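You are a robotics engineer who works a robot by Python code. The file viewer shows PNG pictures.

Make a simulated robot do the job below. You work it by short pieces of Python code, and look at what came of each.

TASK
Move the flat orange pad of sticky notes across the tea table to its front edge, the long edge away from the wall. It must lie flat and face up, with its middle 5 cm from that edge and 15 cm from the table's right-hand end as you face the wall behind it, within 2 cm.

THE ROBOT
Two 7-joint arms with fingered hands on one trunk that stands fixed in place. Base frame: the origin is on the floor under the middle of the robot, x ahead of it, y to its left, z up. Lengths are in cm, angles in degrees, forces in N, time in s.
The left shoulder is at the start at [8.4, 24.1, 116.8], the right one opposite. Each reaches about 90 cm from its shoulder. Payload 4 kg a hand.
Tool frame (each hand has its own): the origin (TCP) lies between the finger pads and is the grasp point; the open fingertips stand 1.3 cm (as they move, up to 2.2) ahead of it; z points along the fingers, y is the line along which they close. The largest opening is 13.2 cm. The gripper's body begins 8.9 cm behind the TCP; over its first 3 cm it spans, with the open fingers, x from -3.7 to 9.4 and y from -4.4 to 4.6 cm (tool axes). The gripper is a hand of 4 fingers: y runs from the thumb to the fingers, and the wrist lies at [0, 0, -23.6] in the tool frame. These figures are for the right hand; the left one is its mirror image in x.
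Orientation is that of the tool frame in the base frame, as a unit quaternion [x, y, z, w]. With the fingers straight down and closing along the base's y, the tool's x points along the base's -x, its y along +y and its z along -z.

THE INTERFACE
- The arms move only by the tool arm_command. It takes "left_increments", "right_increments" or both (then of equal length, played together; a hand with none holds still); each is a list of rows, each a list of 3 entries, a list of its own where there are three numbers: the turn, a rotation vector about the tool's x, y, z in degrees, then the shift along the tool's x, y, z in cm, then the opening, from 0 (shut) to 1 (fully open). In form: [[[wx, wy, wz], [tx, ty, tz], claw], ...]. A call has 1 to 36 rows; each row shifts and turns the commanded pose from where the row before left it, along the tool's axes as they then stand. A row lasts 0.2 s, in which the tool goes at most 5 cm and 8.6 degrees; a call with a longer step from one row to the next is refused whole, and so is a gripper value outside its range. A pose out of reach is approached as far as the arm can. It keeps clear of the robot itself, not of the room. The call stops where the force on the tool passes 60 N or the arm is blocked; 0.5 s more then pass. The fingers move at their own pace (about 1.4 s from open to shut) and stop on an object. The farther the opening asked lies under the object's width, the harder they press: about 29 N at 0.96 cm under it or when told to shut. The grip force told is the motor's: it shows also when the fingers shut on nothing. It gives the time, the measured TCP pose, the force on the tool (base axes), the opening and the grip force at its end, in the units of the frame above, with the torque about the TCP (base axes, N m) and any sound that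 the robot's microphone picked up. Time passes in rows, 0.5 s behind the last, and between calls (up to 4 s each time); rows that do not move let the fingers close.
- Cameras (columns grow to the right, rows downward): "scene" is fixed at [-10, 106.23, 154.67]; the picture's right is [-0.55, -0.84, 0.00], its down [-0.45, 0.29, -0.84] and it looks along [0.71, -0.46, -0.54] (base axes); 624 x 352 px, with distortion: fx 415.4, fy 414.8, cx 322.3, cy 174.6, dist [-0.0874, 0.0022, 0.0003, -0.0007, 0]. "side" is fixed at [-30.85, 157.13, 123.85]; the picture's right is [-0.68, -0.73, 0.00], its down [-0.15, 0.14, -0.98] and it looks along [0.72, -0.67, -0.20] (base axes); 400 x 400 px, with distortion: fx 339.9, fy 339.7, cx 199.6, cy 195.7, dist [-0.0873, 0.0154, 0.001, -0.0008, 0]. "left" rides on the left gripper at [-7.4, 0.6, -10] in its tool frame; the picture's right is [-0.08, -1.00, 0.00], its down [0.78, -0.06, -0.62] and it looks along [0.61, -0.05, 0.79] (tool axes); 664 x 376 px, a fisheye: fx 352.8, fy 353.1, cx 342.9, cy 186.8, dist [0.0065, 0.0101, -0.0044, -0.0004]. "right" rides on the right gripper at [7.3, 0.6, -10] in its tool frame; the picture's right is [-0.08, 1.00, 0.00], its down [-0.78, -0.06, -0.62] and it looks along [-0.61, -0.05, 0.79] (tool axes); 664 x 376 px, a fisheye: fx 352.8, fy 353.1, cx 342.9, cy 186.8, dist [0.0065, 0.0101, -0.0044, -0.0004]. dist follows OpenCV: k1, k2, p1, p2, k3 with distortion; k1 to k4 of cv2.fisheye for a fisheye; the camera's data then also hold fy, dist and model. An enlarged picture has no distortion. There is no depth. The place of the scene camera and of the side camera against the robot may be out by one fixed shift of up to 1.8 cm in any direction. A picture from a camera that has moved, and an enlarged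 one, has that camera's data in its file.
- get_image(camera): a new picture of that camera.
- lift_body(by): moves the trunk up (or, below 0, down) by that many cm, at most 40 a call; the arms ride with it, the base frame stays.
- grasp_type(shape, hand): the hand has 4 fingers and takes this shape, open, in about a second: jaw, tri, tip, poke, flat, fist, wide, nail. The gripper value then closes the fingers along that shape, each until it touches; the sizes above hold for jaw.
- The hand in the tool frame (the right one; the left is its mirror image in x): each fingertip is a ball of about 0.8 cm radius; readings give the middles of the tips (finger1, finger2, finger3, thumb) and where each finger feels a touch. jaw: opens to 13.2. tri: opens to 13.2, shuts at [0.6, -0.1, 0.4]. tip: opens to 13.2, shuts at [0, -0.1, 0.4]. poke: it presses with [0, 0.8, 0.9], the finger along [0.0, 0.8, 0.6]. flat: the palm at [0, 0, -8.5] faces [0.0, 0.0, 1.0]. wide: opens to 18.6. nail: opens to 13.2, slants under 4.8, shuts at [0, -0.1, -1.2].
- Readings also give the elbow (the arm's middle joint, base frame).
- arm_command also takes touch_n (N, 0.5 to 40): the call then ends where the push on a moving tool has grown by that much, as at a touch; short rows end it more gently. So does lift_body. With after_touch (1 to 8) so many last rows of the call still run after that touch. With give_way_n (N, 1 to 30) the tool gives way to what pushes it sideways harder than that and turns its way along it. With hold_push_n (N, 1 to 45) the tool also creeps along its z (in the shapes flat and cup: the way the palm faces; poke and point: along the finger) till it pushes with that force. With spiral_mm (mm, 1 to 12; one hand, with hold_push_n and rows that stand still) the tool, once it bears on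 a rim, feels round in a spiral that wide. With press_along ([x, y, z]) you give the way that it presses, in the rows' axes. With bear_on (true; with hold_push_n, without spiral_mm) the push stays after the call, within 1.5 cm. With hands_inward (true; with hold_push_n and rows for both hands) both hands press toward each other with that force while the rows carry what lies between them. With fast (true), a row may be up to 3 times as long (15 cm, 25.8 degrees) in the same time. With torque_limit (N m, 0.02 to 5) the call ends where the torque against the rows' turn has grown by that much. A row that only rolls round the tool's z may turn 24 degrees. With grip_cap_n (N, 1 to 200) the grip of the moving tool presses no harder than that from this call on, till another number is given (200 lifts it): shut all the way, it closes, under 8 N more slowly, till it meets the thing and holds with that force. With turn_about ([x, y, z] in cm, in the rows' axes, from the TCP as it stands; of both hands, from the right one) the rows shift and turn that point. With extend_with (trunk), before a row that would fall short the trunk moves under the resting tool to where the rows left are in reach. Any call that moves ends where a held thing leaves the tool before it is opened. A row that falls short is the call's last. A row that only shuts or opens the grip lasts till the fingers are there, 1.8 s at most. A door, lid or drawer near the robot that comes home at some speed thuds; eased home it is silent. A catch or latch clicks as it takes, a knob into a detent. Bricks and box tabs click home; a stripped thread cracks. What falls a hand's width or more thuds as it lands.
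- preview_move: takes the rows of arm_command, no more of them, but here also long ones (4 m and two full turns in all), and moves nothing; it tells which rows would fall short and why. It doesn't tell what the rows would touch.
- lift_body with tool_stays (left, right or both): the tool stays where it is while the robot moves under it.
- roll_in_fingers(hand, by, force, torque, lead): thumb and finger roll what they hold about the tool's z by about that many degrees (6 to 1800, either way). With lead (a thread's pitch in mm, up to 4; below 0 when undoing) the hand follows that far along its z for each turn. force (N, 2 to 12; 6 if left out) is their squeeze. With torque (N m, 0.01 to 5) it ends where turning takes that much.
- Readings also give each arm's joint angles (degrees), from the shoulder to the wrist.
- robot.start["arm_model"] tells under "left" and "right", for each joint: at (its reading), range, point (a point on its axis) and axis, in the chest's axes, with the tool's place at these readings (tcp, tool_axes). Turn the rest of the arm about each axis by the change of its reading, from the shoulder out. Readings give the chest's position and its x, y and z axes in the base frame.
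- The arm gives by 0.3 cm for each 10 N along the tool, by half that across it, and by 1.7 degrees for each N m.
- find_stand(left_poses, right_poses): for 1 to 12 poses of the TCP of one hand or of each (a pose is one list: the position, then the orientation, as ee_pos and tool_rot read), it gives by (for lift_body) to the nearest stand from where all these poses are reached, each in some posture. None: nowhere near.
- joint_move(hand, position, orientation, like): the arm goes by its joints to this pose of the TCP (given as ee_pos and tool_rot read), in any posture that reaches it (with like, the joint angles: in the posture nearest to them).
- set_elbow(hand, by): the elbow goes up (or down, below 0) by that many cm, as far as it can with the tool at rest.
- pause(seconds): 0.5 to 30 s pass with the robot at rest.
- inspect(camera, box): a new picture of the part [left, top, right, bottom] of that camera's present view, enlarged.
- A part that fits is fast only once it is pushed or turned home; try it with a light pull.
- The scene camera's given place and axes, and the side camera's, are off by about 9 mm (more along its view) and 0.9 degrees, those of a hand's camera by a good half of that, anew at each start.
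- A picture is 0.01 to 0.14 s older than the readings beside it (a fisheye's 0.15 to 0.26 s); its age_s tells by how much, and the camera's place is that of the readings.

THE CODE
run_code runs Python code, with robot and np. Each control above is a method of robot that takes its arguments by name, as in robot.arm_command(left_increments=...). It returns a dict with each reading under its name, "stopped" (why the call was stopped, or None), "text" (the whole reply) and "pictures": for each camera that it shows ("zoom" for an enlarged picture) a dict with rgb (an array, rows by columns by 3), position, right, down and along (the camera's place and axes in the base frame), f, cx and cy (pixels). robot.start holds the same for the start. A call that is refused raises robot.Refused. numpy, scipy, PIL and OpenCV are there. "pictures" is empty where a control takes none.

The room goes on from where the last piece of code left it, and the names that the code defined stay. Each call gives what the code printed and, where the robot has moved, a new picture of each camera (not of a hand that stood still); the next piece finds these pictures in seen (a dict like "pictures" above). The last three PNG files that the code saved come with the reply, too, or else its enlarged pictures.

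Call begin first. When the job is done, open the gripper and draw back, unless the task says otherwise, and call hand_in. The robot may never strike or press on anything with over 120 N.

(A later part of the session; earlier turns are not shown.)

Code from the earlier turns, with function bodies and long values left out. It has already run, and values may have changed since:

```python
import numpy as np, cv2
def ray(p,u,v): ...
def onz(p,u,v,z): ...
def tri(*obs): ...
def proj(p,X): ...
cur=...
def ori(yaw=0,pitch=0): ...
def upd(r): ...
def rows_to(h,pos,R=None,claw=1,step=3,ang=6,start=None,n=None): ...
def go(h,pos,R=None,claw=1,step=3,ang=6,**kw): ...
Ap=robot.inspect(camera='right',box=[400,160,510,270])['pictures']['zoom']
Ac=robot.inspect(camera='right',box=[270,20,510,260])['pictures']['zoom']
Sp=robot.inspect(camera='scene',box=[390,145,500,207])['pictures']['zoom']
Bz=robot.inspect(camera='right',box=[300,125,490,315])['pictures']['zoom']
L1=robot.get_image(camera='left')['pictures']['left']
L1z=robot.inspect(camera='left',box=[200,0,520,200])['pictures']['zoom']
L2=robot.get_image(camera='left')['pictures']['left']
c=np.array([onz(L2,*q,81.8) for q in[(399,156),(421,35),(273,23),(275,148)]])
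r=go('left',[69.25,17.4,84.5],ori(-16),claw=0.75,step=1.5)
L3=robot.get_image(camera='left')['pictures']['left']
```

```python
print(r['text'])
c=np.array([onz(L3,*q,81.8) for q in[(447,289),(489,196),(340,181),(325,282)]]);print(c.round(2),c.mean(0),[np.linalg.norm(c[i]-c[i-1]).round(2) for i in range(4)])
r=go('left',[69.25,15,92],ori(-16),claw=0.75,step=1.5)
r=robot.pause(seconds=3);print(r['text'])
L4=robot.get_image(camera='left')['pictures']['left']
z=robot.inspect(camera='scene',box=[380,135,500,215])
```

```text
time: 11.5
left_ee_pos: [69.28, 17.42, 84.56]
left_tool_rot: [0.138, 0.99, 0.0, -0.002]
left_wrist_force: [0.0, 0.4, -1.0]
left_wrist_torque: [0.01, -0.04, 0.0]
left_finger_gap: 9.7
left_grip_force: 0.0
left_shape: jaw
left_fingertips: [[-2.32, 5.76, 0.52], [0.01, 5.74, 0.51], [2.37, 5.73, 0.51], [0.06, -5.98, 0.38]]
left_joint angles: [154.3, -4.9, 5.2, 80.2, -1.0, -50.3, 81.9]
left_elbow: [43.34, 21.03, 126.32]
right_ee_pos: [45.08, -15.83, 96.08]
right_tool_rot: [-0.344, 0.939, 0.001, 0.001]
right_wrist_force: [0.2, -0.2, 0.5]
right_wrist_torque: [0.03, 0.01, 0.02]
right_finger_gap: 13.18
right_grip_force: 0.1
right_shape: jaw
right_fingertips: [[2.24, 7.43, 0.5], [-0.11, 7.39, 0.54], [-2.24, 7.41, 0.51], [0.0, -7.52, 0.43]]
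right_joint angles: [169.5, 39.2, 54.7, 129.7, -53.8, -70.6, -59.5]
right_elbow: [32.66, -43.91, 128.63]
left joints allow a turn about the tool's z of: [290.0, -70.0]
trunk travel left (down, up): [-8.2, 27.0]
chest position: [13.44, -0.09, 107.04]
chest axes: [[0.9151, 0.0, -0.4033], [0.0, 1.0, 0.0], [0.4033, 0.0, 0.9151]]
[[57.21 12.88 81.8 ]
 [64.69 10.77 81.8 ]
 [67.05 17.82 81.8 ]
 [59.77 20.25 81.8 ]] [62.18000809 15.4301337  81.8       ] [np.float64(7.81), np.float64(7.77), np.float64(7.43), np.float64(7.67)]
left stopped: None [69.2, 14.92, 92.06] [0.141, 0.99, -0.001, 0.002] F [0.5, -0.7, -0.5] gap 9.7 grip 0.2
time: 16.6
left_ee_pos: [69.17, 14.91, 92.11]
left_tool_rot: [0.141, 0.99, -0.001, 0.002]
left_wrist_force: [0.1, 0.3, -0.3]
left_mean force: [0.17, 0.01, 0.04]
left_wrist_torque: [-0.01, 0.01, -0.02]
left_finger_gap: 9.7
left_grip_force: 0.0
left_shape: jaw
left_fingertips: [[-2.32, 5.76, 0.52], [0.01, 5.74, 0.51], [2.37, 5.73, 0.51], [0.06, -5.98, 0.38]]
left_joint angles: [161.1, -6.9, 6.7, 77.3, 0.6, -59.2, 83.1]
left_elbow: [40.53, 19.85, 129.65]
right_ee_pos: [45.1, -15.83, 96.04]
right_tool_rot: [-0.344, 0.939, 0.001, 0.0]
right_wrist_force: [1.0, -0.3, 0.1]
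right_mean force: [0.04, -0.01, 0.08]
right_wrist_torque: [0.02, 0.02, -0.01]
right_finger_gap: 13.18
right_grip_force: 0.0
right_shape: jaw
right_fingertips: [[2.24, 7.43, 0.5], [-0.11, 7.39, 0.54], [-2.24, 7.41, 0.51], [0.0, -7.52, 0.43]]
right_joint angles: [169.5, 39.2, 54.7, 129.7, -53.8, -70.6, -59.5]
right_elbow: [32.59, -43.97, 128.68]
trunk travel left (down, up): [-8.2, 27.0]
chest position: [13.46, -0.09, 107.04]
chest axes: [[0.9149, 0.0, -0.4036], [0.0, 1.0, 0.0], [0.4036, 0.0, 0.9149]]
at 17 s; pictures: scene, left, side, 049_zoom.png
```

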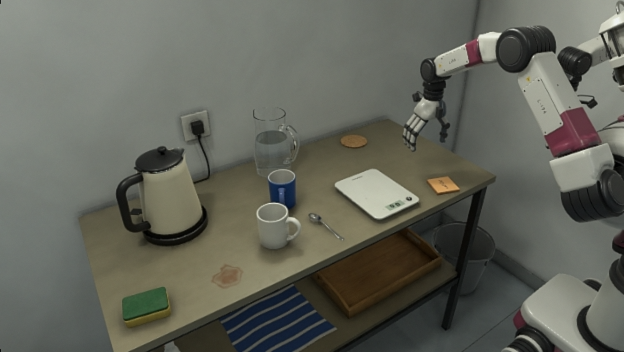

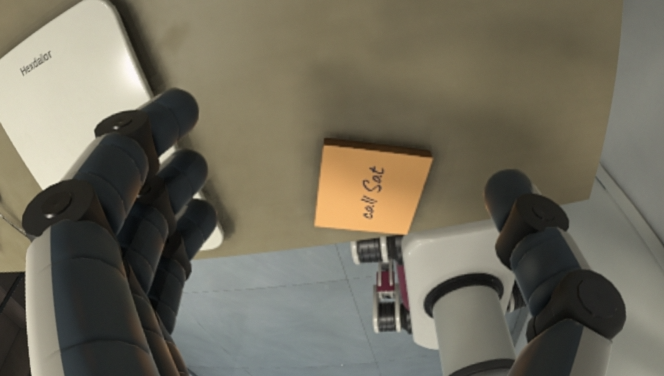

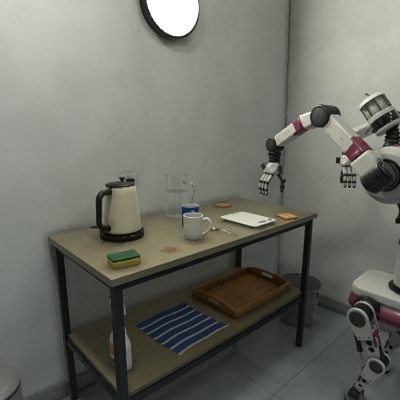

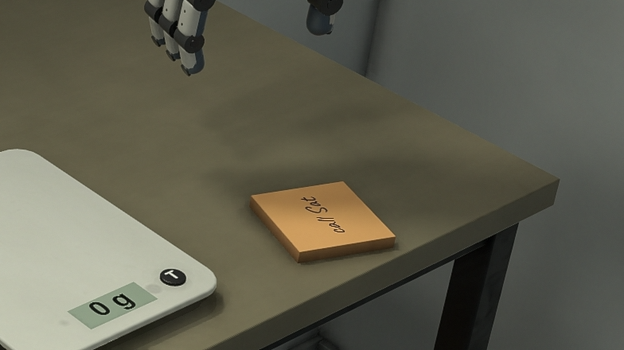

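```python
c=np.array([onz(L4,*q,81.8) for q in[(407,234),(432,157),(323,145),(314,226)]]);print(c.round(2),c.mean(0),[np.linalg.norm(c[i]-c[i-1]).round(2) for i in range(4)])
def padfit(p,z=81.8,show=False):
    hsv=cv2.cvtColor(p['rgb'],cv2.COLOR_RGB2HSV)
    m=((hsv[...,0]>8)&(hsv[...,0]<22)&(hsv[...,1]>100)&(hsv[...,2]>150)).astype(np.uint8)
    cs,_=cv2.findContours(m,cv2.RETR_EXTERNAL,cv2.CHAIN_APPROX_NONE)
    k=max(cs,key=cv2.contourArea)[:,0,:]
    P=np.array([onz(p,u,v,z)[:2] for u,v in k[::2]],np.float32)
    rc=cv2.minAreaRect(P)
    return np.round(rc[0],2),np.round(rc[1],2),round((rc[2]+45)%90-45,1)
print(padfit(L2),padfit(L3),padfit(L4))
robot.pause(seconds=3)
L5=robot.get_image(camera='left')['pictures']['left'];print(padfit(L5))
```

```text
[[55.02 12.43 81.8 ]
 [62.25 10.01 81.8 ]
 [64.66 17.22 81.8 ]
 [57.5  19.7  81.8 ]] [59.85799311 14.84159981 81.8       ] [np.float64(7.68), np.float64(7.62), np.float64(7.61), np.float64(7.58)]
(array([69.31, 17.46]), array([7.66, 7.6 ]), -16.1) (array([63.57, 15.84]), array([7.74, 7.74]), -18.3) (array([59.78, 14.85]), array([7.81, 7.71]), -19.4)
(array([59.8 , 14.87]), array([7.76, 7.68]), -19.1)
at 20 s; pictures: scene, side
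```

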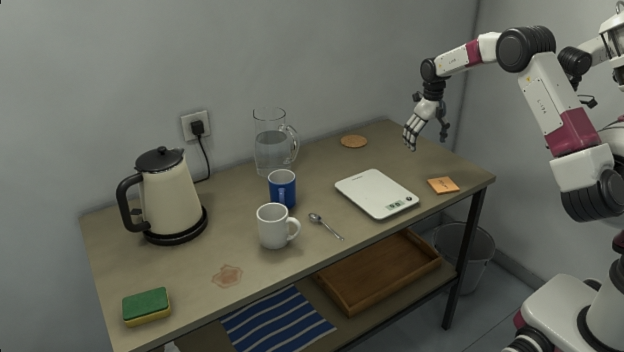

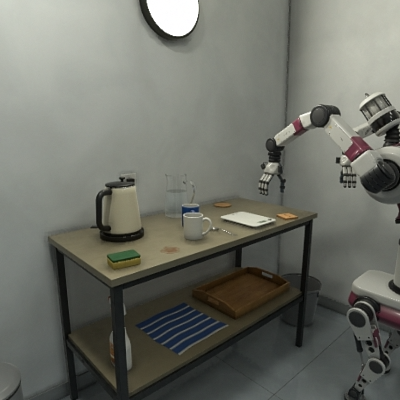

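```python
r=go('left',[59.8,14.85,88],ori(-19),claw=0.75,step=2)
r=go('left',[59.8,14.85,84.5],ori(-19),claw=0.75,step=1)
robot.pause(seconds=2)
L6=robot.get_image(camera='left')['pictures']['left'];print(padfit(L6))
z=robot.inspect(camera='scene',box=[390,135,510,215])
```

```text
left stopped: None [59.76, 14.91, 87.85] [0.165, 0.986, 0.001, -0.002] F [-0.1, 0.3, -0.3] gap 9.7 grip 0.1
left stopped: None [59.84, 14.79, 84.64] [0.165, 0.986, -0.001, 0.002] F [0.0, -0.3, 0.3] gap 9.7 grip 0.1
(array([59.8 , 14.99]), array([7.71, 7.65]), -19.2)
at 24 s; pictures: scene, left, side, 058_zoom.png
```

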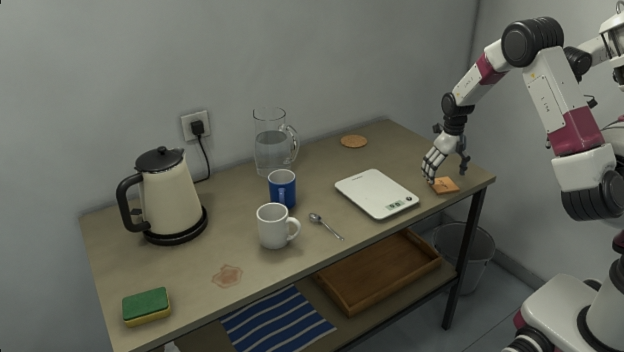

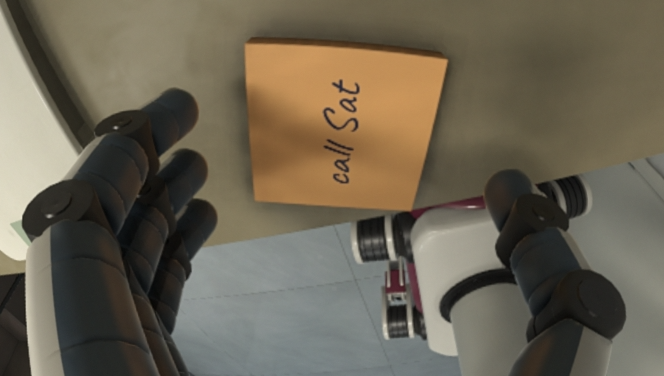

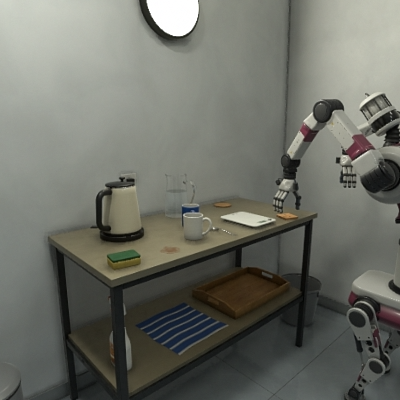

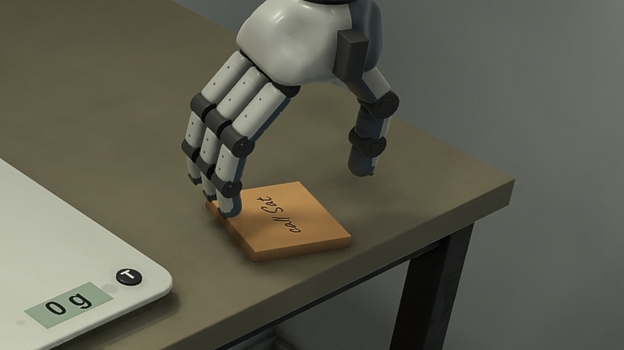

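```python
r=go('left',[59.85,14.95,83.2],ori(-19),claw=0.75,step=0.5,touch_n=3)
if not r['stopped']:
    r=go('left',[59.85,14.95,81.7],ori(-19),claw=0.75,step=0.1,touch_n=2.5)
print(r['text'])
z=robot.inspect(camera='scene',box=[400,150,490,205])
```

```text
left stopped: None [59.86, 14.99, 83.09] [0.165, 0.986, 0.001, -0.002] F [-0.9, 0.9, 0.7] gap 9.7 grip 0.0
left stopped: None [59.85, 15.08, 81.71] [0.165, 0.986, -0.002, 0.001] F [0.1, -0.2, 1.2] gap 9.7 grip 0.0
time: 28.7
left_ee_pos: [59.85, 15.08, 81.71]
left_tool_rot: [0.165, 0.986, -0.002, 0.001]
left_wrist_force: [0.1, -0.2, 1.2]
left_wrist_torque: [0.01, 0.0, 0.0]
left_finger_gap: 9.7
left_grip_force: 0.0
left_shape: jaw
left_fingertips: [[-2.32, 5.76, 0.52], [0.01, 5.74, 0.51], [2.37, 5.73, 0.51], [0.06, -5.98, 0.38]]
left_joint angles: [162.4, -4.0, 11.8, 104.3, -8.4, -34.4, 89.4]
left_elbow: [40.63, 21.09, 130.02]
right_ee_pos: [45.04, -15.9, 96.08]
right_tool_rot: [-0.344, 0.939, 0.001, 0.0]
right_wrist_force: [0.0, 0.5, -0.3]
right_wrist_torque: [0.0, 0.0, 0.02]
right_finger_gap: 13.18
right_grip_force: 0.1
right_shape: jaw
right_fingertips: [[2.24, 7.43, 0.5], [-0.11, 7.39, 0.54], [-2.24, 7.41, 0.51], [0.0, -7.52, 0.43]]
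right_joint angles: [169.6, 39.2, 54.8, 129.7, -53.7, -70.7, -59.5]
right_elbow: [32.51, -43.9, 128.47]
left joints allow a turn about the tool's z of: [300.0, -60.0]
trunk travel left (down, up): [-8.2, 27.0]
chest position: [13.58, 0.14, 106.95]
chest axes: [[0.9143, 0.0, -0.4051], [0.0, 1.0, 0.0], [0.4051, 0.0, 0.9143]]
at 29 s; pictures: scene, left, side, 062_zoom.png
```

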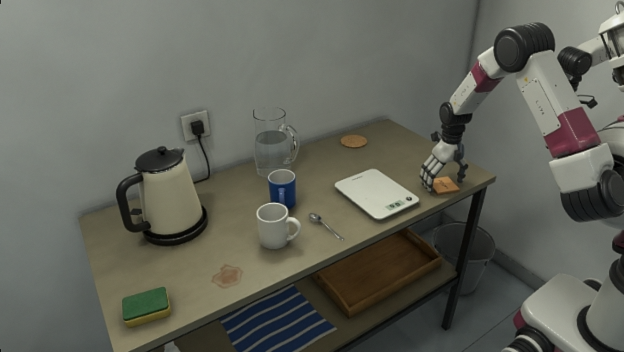

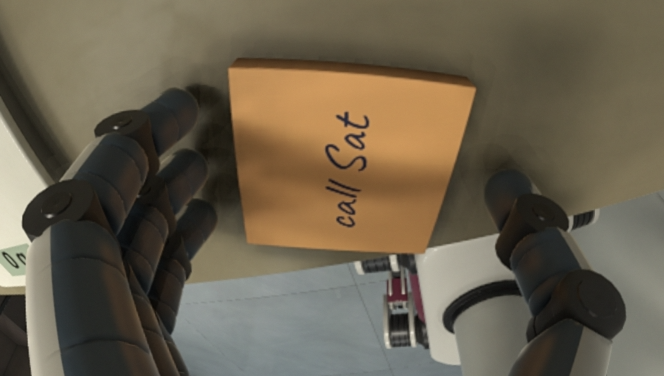

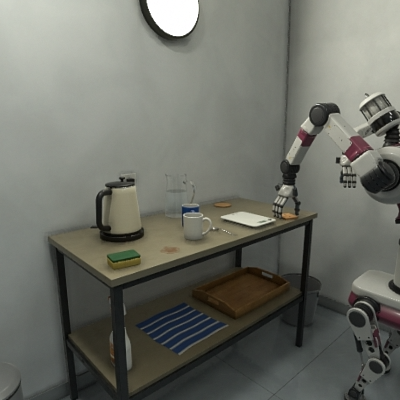

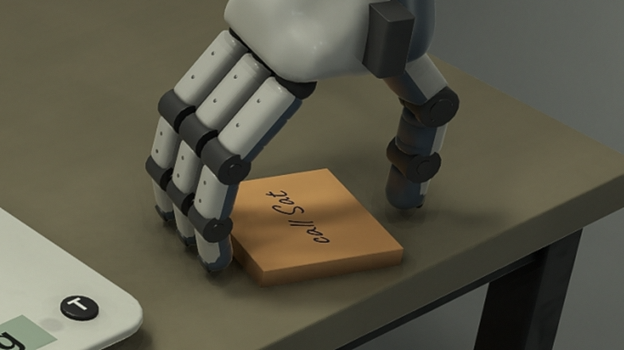

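```python
r=upd(robot.arm_command(left_increments=[[[0,0,0],[0,0,0.08],0.75]]*12,touch_n=2.5))
print(r['text'])
```

```text
time: 30.8
left_ee_pos: [59.81, 14.99, 81.42]
left_tool_rot: [0.165, 0.986, -0.001, 0.001]
left_wrist_force: [0.0, -0.1, 0.8]
left_wrist_torque: [0.04, -0.03, 0.02]
left_finger_gap: 9.71
left_grip_force: 0.0
left_shape: jaw
left_fingertips: [[-2.32, 5.76, 0.52], [0.01, 5.74, 0.51], [2.37, 5.73, 0.51], [0.06, -5.98, 0.38]]
left_touch: [-, -, [2.48, 6.08, 1.41], -]
left_joint angles: [161.9, -4.2, 11.6, 104.3, -8.3, -33.8, 89.4]
left_elbow: [40.55, 21.0, 129.4]
right_ee_pos: [45.03, -15.89, 96.08]
right_tool_rot: [-0.344, 0.939, 0.001, 0.0]
right_wrist_force: [-0.1, 0.2, 0.4]
right_wrist_torque: [-0.02, 0.01, 0.02]
right_finger_gap: 13.18
right_grip_force: 0.0
right_shape: jaw
right_fingertips: [[2.24, 7.43, 0.5], [-0.11, 7.39, 0.54], [-2.24, 7.41, 0.51], [0.0, -7.52, 0.43]]
right_joint angles: [169.7, 39.2, 54.8, 129.7, -53.7, -70.7, -59.5]
right_elbow: [32.51, -43.9, 128.47]
left joints allow a turn about the tool's z of: [300.0, -60.0]
trunk travel left (down, up): [-8.1, 27.0]
chest position: [13.58, 0.14, 106.95]
chest axes: [[0.9142, 0.0, -0.4052], [0.0, 1.0, 0.0], [0.4052, 0.0, 0.9142]]
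stopped in row 8 (left hand): the force on the tool changed by as much as was asked; the commanded pose now lies on the row's line, as far along as the tool got
at 31 s; pictures: scene, left, side
```

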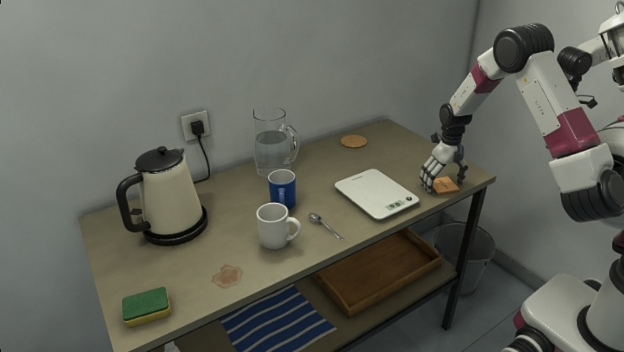

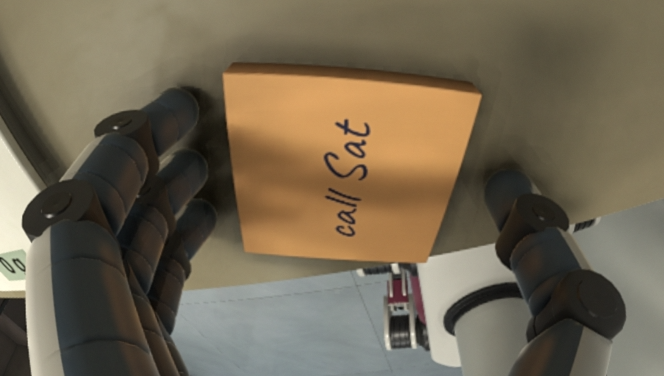

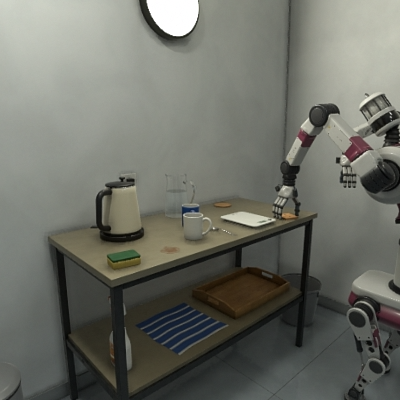

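```python
r=upd(robot.arm_command(left_increments=[[[0,0,0],[0,0,-0.1],0.75],[[0,0,0],[0,0,0],0.75]]))
r=upd(robot.arm_command(left_increments=[[[0,0,0],[0,0,0],0.45]]+[[[0,0,0],[0,0,0],0.45]]*4,grip_cap_n=5))
print(r['text'])
z=robot.inspect(camera='scene',box=[400,150,490,205])
```

```text
time: 32.8
left_ee_pos: [59.85, 14.98, 81.52]
left_tool_rot: [0.165, 0.986, -0.002, 0.001]
left_wrist_force: [-0.2, 0.2, 0.1]
left_mean force: [0.0, -0.08, -0.11]
left_wrist_torque: [-0.01, 0.0, 0.01]
left_finger_gap: 7.08
left_grip_force: 4.7
left_shape: jaw
left_fingertips: [[-2.27, 4.03, 0.54], [-0.02, 4.03, 0.43], [2.31, 4.02, 0.55], [0.02, -5.02, 0.43]]
left_touch: [[-2.25, 3.43, 0.5], [0.05, 3.41, 0.48], [2.26, 3.39, 0.49], [-0.02, -4.25, 0.43]]
left_joint angles: [162.0, -4.1, 11.7, 104.3, -8.3, -34.0, 89.3]
left_elbow: [40.52, 21.24, 129.71]
right_ee_pos: [45.04, -15.89, 96.09]
right_tool_rot: [-0.344, 0.939, 0.001, 0.0]
right_wrist_force: [-0.8, -0.1, -0.1]
right_mean force: [-0.1, -0.04, 0.16]
right_wrist_torque: [0.01, -0.03, -0.01]
right_finger_gap: 13.18
right_grip_force: 0.1
right_shape: jaw
right_fingertips: [[2.24, 7.43, 0.5], [-0.11, 7.39, 0.54], [-2.24, 7.41, 0.51], [0.0, -7.52, 0.43]]
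right_joint angles: [169.7, 39.2, 54.8, 129.7, -53.7, -70.7, -59.5]
right_elbow: [32.51, -43.9, 128.47]
left joints allow a turn about the tool's z of: [300.0, -60.0]
trunk travel left (down, up): [-8.1, 27.0]
chest position: [13.58, 0.14, 106.95]
chest axes: [[0.9143, 0.0, -0.4051], [0.0, 1.0, 0.0], [0.4051, 0.0, 0.9143]]
at 33 s; pictures: scene, left, side, 068_zoom.png
```

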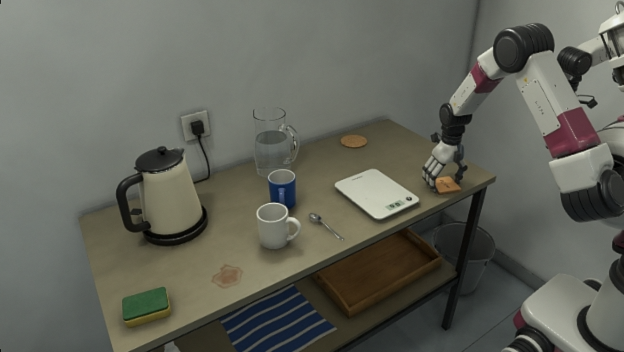

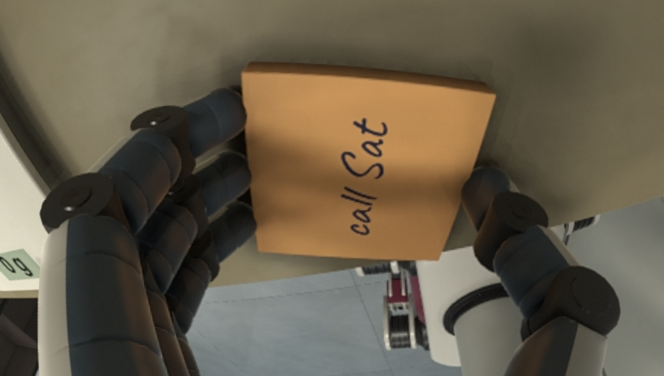

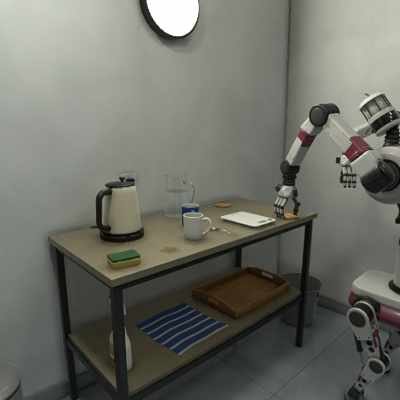

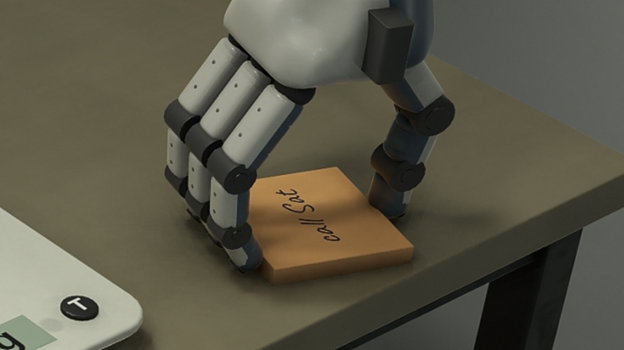

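```python
L7=robot.get_image(camera='left')['pictures']['left']
c=np.array([onz(L7,*q,81.8) for q in[(439,260),(495,94),(242,71),(258,252)]]);print(c.round(2),c.mean(0))
p0,R0=cur['left']; off=R0.inv().apply(c.mean(0)-p0); print('off',off)
goal=np.array([59.55,9.7,81.8]); R1=ori(0)
tp=goal-R1.apply(off); tp[2]=81.62; print(tp)
rows=rows_to('left',tp,R1,claw=0.45,n=14)+[[[0,0,0],[0,0,0],0.45]]*2
r=upd(robot.arm_command(left_increments=rows,touch_n=8))
print(r['text'])
z=robot.inspect(camera='scene',box=[410,145,510,205])
```

```text
[[54.66 12.07 81.8 ]
 [61.98  9.6  81.8 ]
 [64.54 16.9  81.8 ]
 [57.17 19.46 81.8 ]] [59.58891369 14.50704285 81.8       ]
off [ 0.0921468  -0.53320065 -0.27831736]
[59.6421468  10.23320065 81.62      ]
time: 36.2
left_ee_pos: [59.65, 10.23, 81.5]
left_tool_rot: [0.001, 1.0, 0.001, 0.002]
left_wrist_force: [-0.4, 0.8, 0.3]
left_mean force: [-0.03, -0.15, -0.42]
left_wrist_torque: [0.0, 0.01, 0.03]
left_finger_gap: 7.06
left_grip_force: 5.1
left_shape: jaw
left_fingertips: [[-2.27, 4.03, 0.54], [-0.02, 4.03, 0.43], [2.31, 4.02, 0.55], [0.02, -5.02, 0.43]]
left_touch: [[-2.27, 3.5, 0.45], [0.01, 3.41, 0.47], [2.29, 3.43, 0.45], [-0.02, -4.2, 0.43]]
left_joint angles: [162.7, -12.9, 12.1, 101.9, 2.4, -35.1, 105.5]
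left_elbow: [39.32, 16.05, 129.32]
right_ee_pos: [45.04, -15.89, 96.08]
right_tool_rot: [-0.344, 0.939, 0.001, 0.0]
right_wrist_force: [-0.1, -0.9, 0.5]
right_mean force: [0.11, 0.06, 0.37]
right_wrist_torque: [0.02, 0.01, 0.01]
right_finger_gap: 13.18
right_grip_force: 0.0
right_shape: jaw
right_fingertips: [[2.24, 7.43, 0.5], [-0.11, 7.39, 0.54], [-2.24, 7.41, 0.51], [0.0, -7.52, 0.43]]
right_joint angles: [169.7, 39.2, 54.8, 129.7, -53.7, -70.7, -59.5]
right_elbow: [32.51, -43.9, 128.47]
left joints allow a turn about the tool's z of: [330.0, -10.0]
trunk travel left (down, up): [-8.1, 27.0]
chest position: [13.58, 0.14, 106.96]
chest axes: [[0.9143, 0.0, -0.4051], [0.0, 1.0, -0.0001], [0.4051, 0.0, 0.9143]]
at 36 s; pictures: scene, left, side, 072_zoom.png
```

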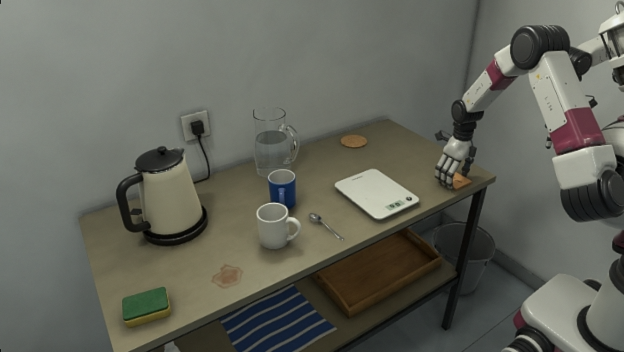

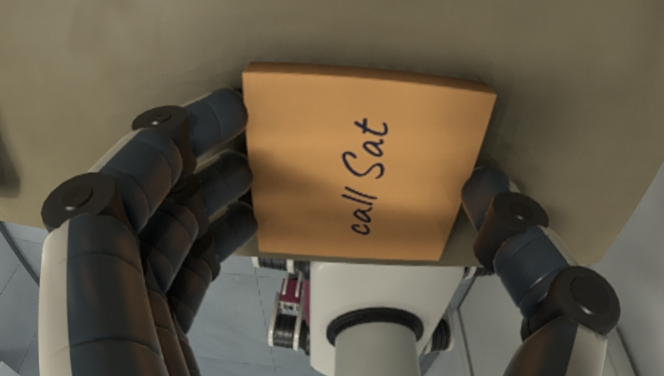

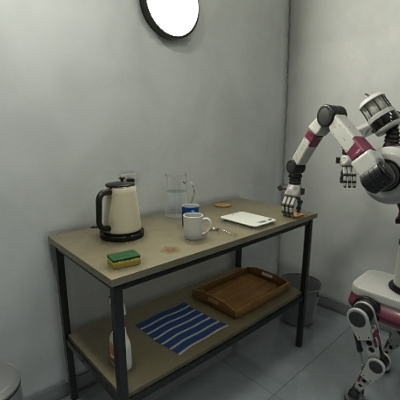

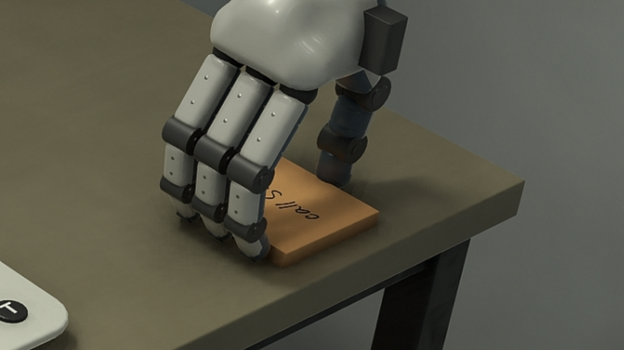

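```python
r=upd(robot.arm_command(left_increments=[[[0,0,0],[0,0,0],0.75]]*3))
print(r['left_finger_gap'],r.get('left_touch'))
p=cur['left'][0]
r=go('left',[p[0],p[1],85],ori(0),claw=0.75,step=0.8)
r=go('left',[65,8,98],ori(0),claw=1,step=2)
robot.pause(seconds=2)
L8=robot.get_image(camera='left')['pictures']['left'];print(padfit(L8))
L8z=robot.inspect(camera='left',box=[220,20,560,240])['pictures']['zoom']
Sz=robot.inspect(camera='scene',box=[410,150,510,206])['pictures']['zoom']
```

```text
9.77 None
left stopped: None [59.64, 10.15, 85.3] [-0.002, 1.0, 0.0, 0.0] F [1.2, 0.0, 0.3] gap 9.77 grip 0.0
left stopped: None [65.11, 8.17, 97.81] [-0.002, 1.0, 0.001, -0.001] F [-0.3, 0.1, -0.4] gap 13.17 grip 0.1
(array([59.81,  9.48]), array([7.69, 7.74]), -0.4)
at 43 s; pictures: scene, left, side, 079_zoom.png, 080_zoom.png
```

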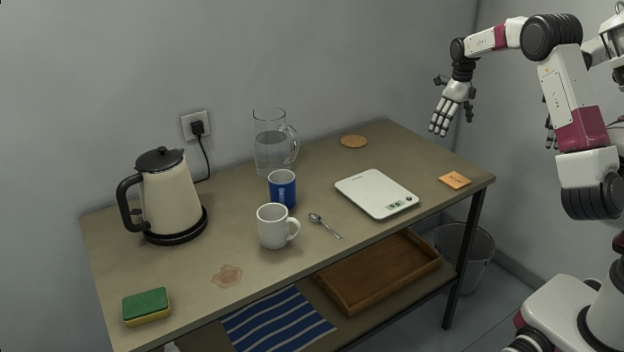

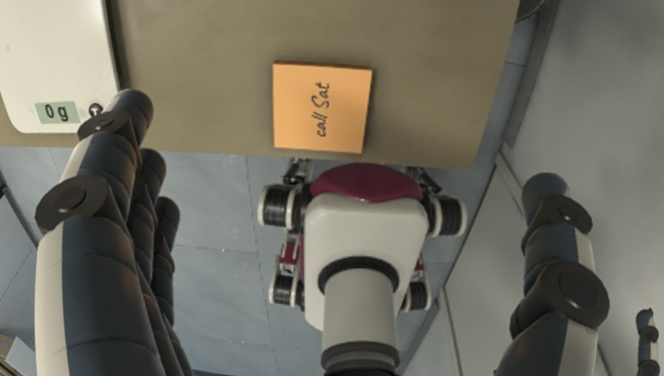

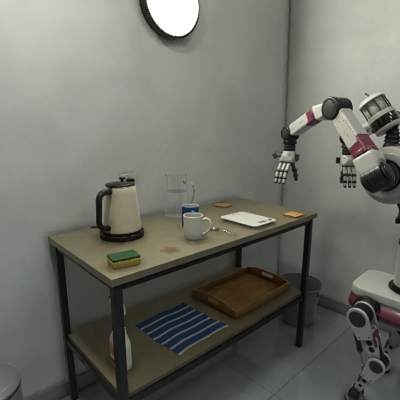

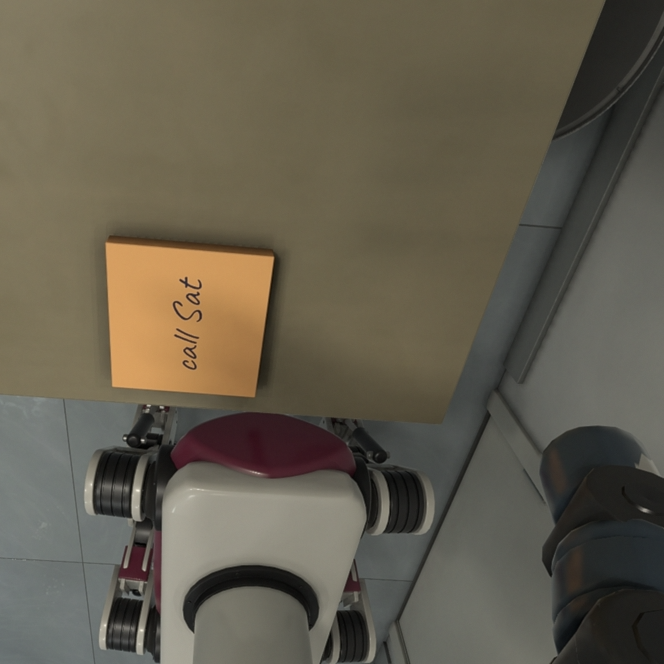

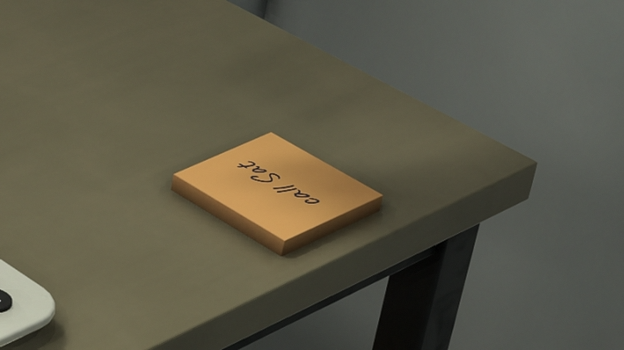

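```python
c=np.array([onz(L8z,*q,81.8) for q in[(254,397),(274,256),(106,242),(112,386)]]);m=c.mean(0)
print(c.round(2),m)
for zt in(80.6,80.8,81):
    k=onz(L8z,442,423,zt);f=onz(L8z,0,395,zt);s=onz(L8z,605,0,zt)
    d=lambda a,b:abs((b-a)[0]*(m-a)[1]-(b-a)[1]*(m-a)[0])/np.linalg.norm((b-a)[:2])
    print('left cam',zt,'front',d(k,f).round(2),'right',d(k,s).round(2))
c=np.array([onz(Sz,*q,82.0) for q in[(382,195),(271,132),(173,174),(283,241)]]);m=c.mean(0)
print([np.linalg.norm(c[i]-c[i-1]).round(2) for i in range(4)])
k=onz(Sz,537,163,81.1);f=onz(Sz,150,349,81.1);s=onz(Sz,228,0,81.1)
print('scene cam front',d(k,f).round(2),'right',d(k,s).round(2))
r=go('left',[52,20,104],ori(0),claw=1,step=2.5)
r=robot.pause(seconds=6)
Sz2=robot.inspect(camera='scene',box=[410,150,510,206])['pictures']['zoom']
print(padfit(Sz,82),padfit(Sz2,82))
```

```text
[[55.98  5.62 81.8 ]
 [63.6   5.56 81.8 ]
 [63.62 13.15 81.8 ]
 [56.06 13.2  81.8 ]] [59.81330906  9.38228749 81.8       ]
left cam 80.6 front 5.57 right 14.98
left cam 80.8 front 5.43 right 14.87
left cam 81 front 5.3 right 14.77
[np.float64(7.72), np.float64(7.55), np.float64(7.68), np.float64(7.58)]
scene cam front 5.64 right 14.72
left stopped: None [52.0, 19.96, 104.04] [0.003, 1.0, -0.001, 0.0] F [0.3, 0.4, 0.1] gap 13.17 grip 0.0
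(array([59.87,  9.21]), array([7.59, 7.68]), 0.5) (array([59.87,  9.2 ]), array([7.6, 7.7]), 0.5)
at 52 s; pictures: scene, left, side, 084_zoom.png
```

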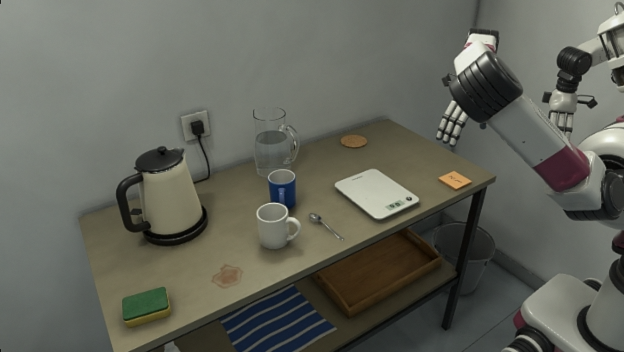

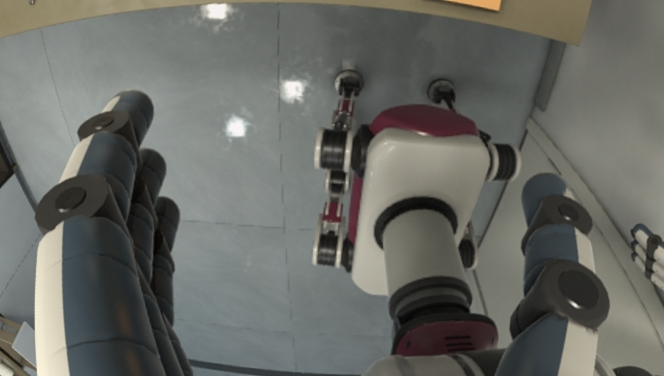

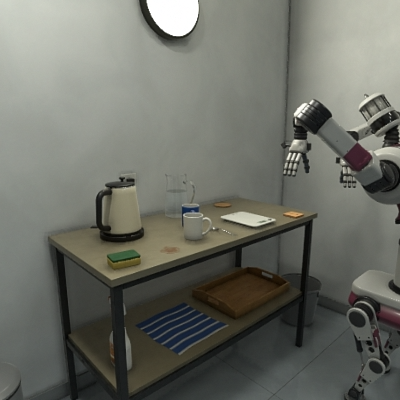

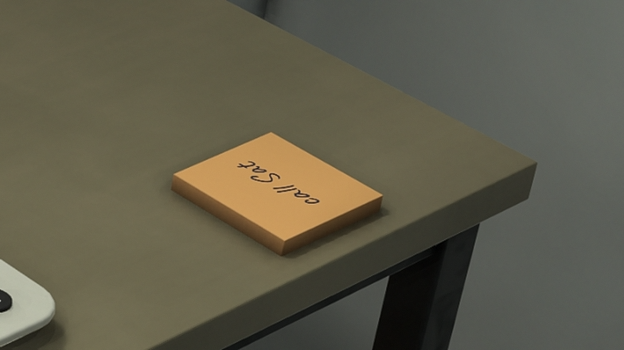

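Request:
hand_in()

```text
Handed in.
```

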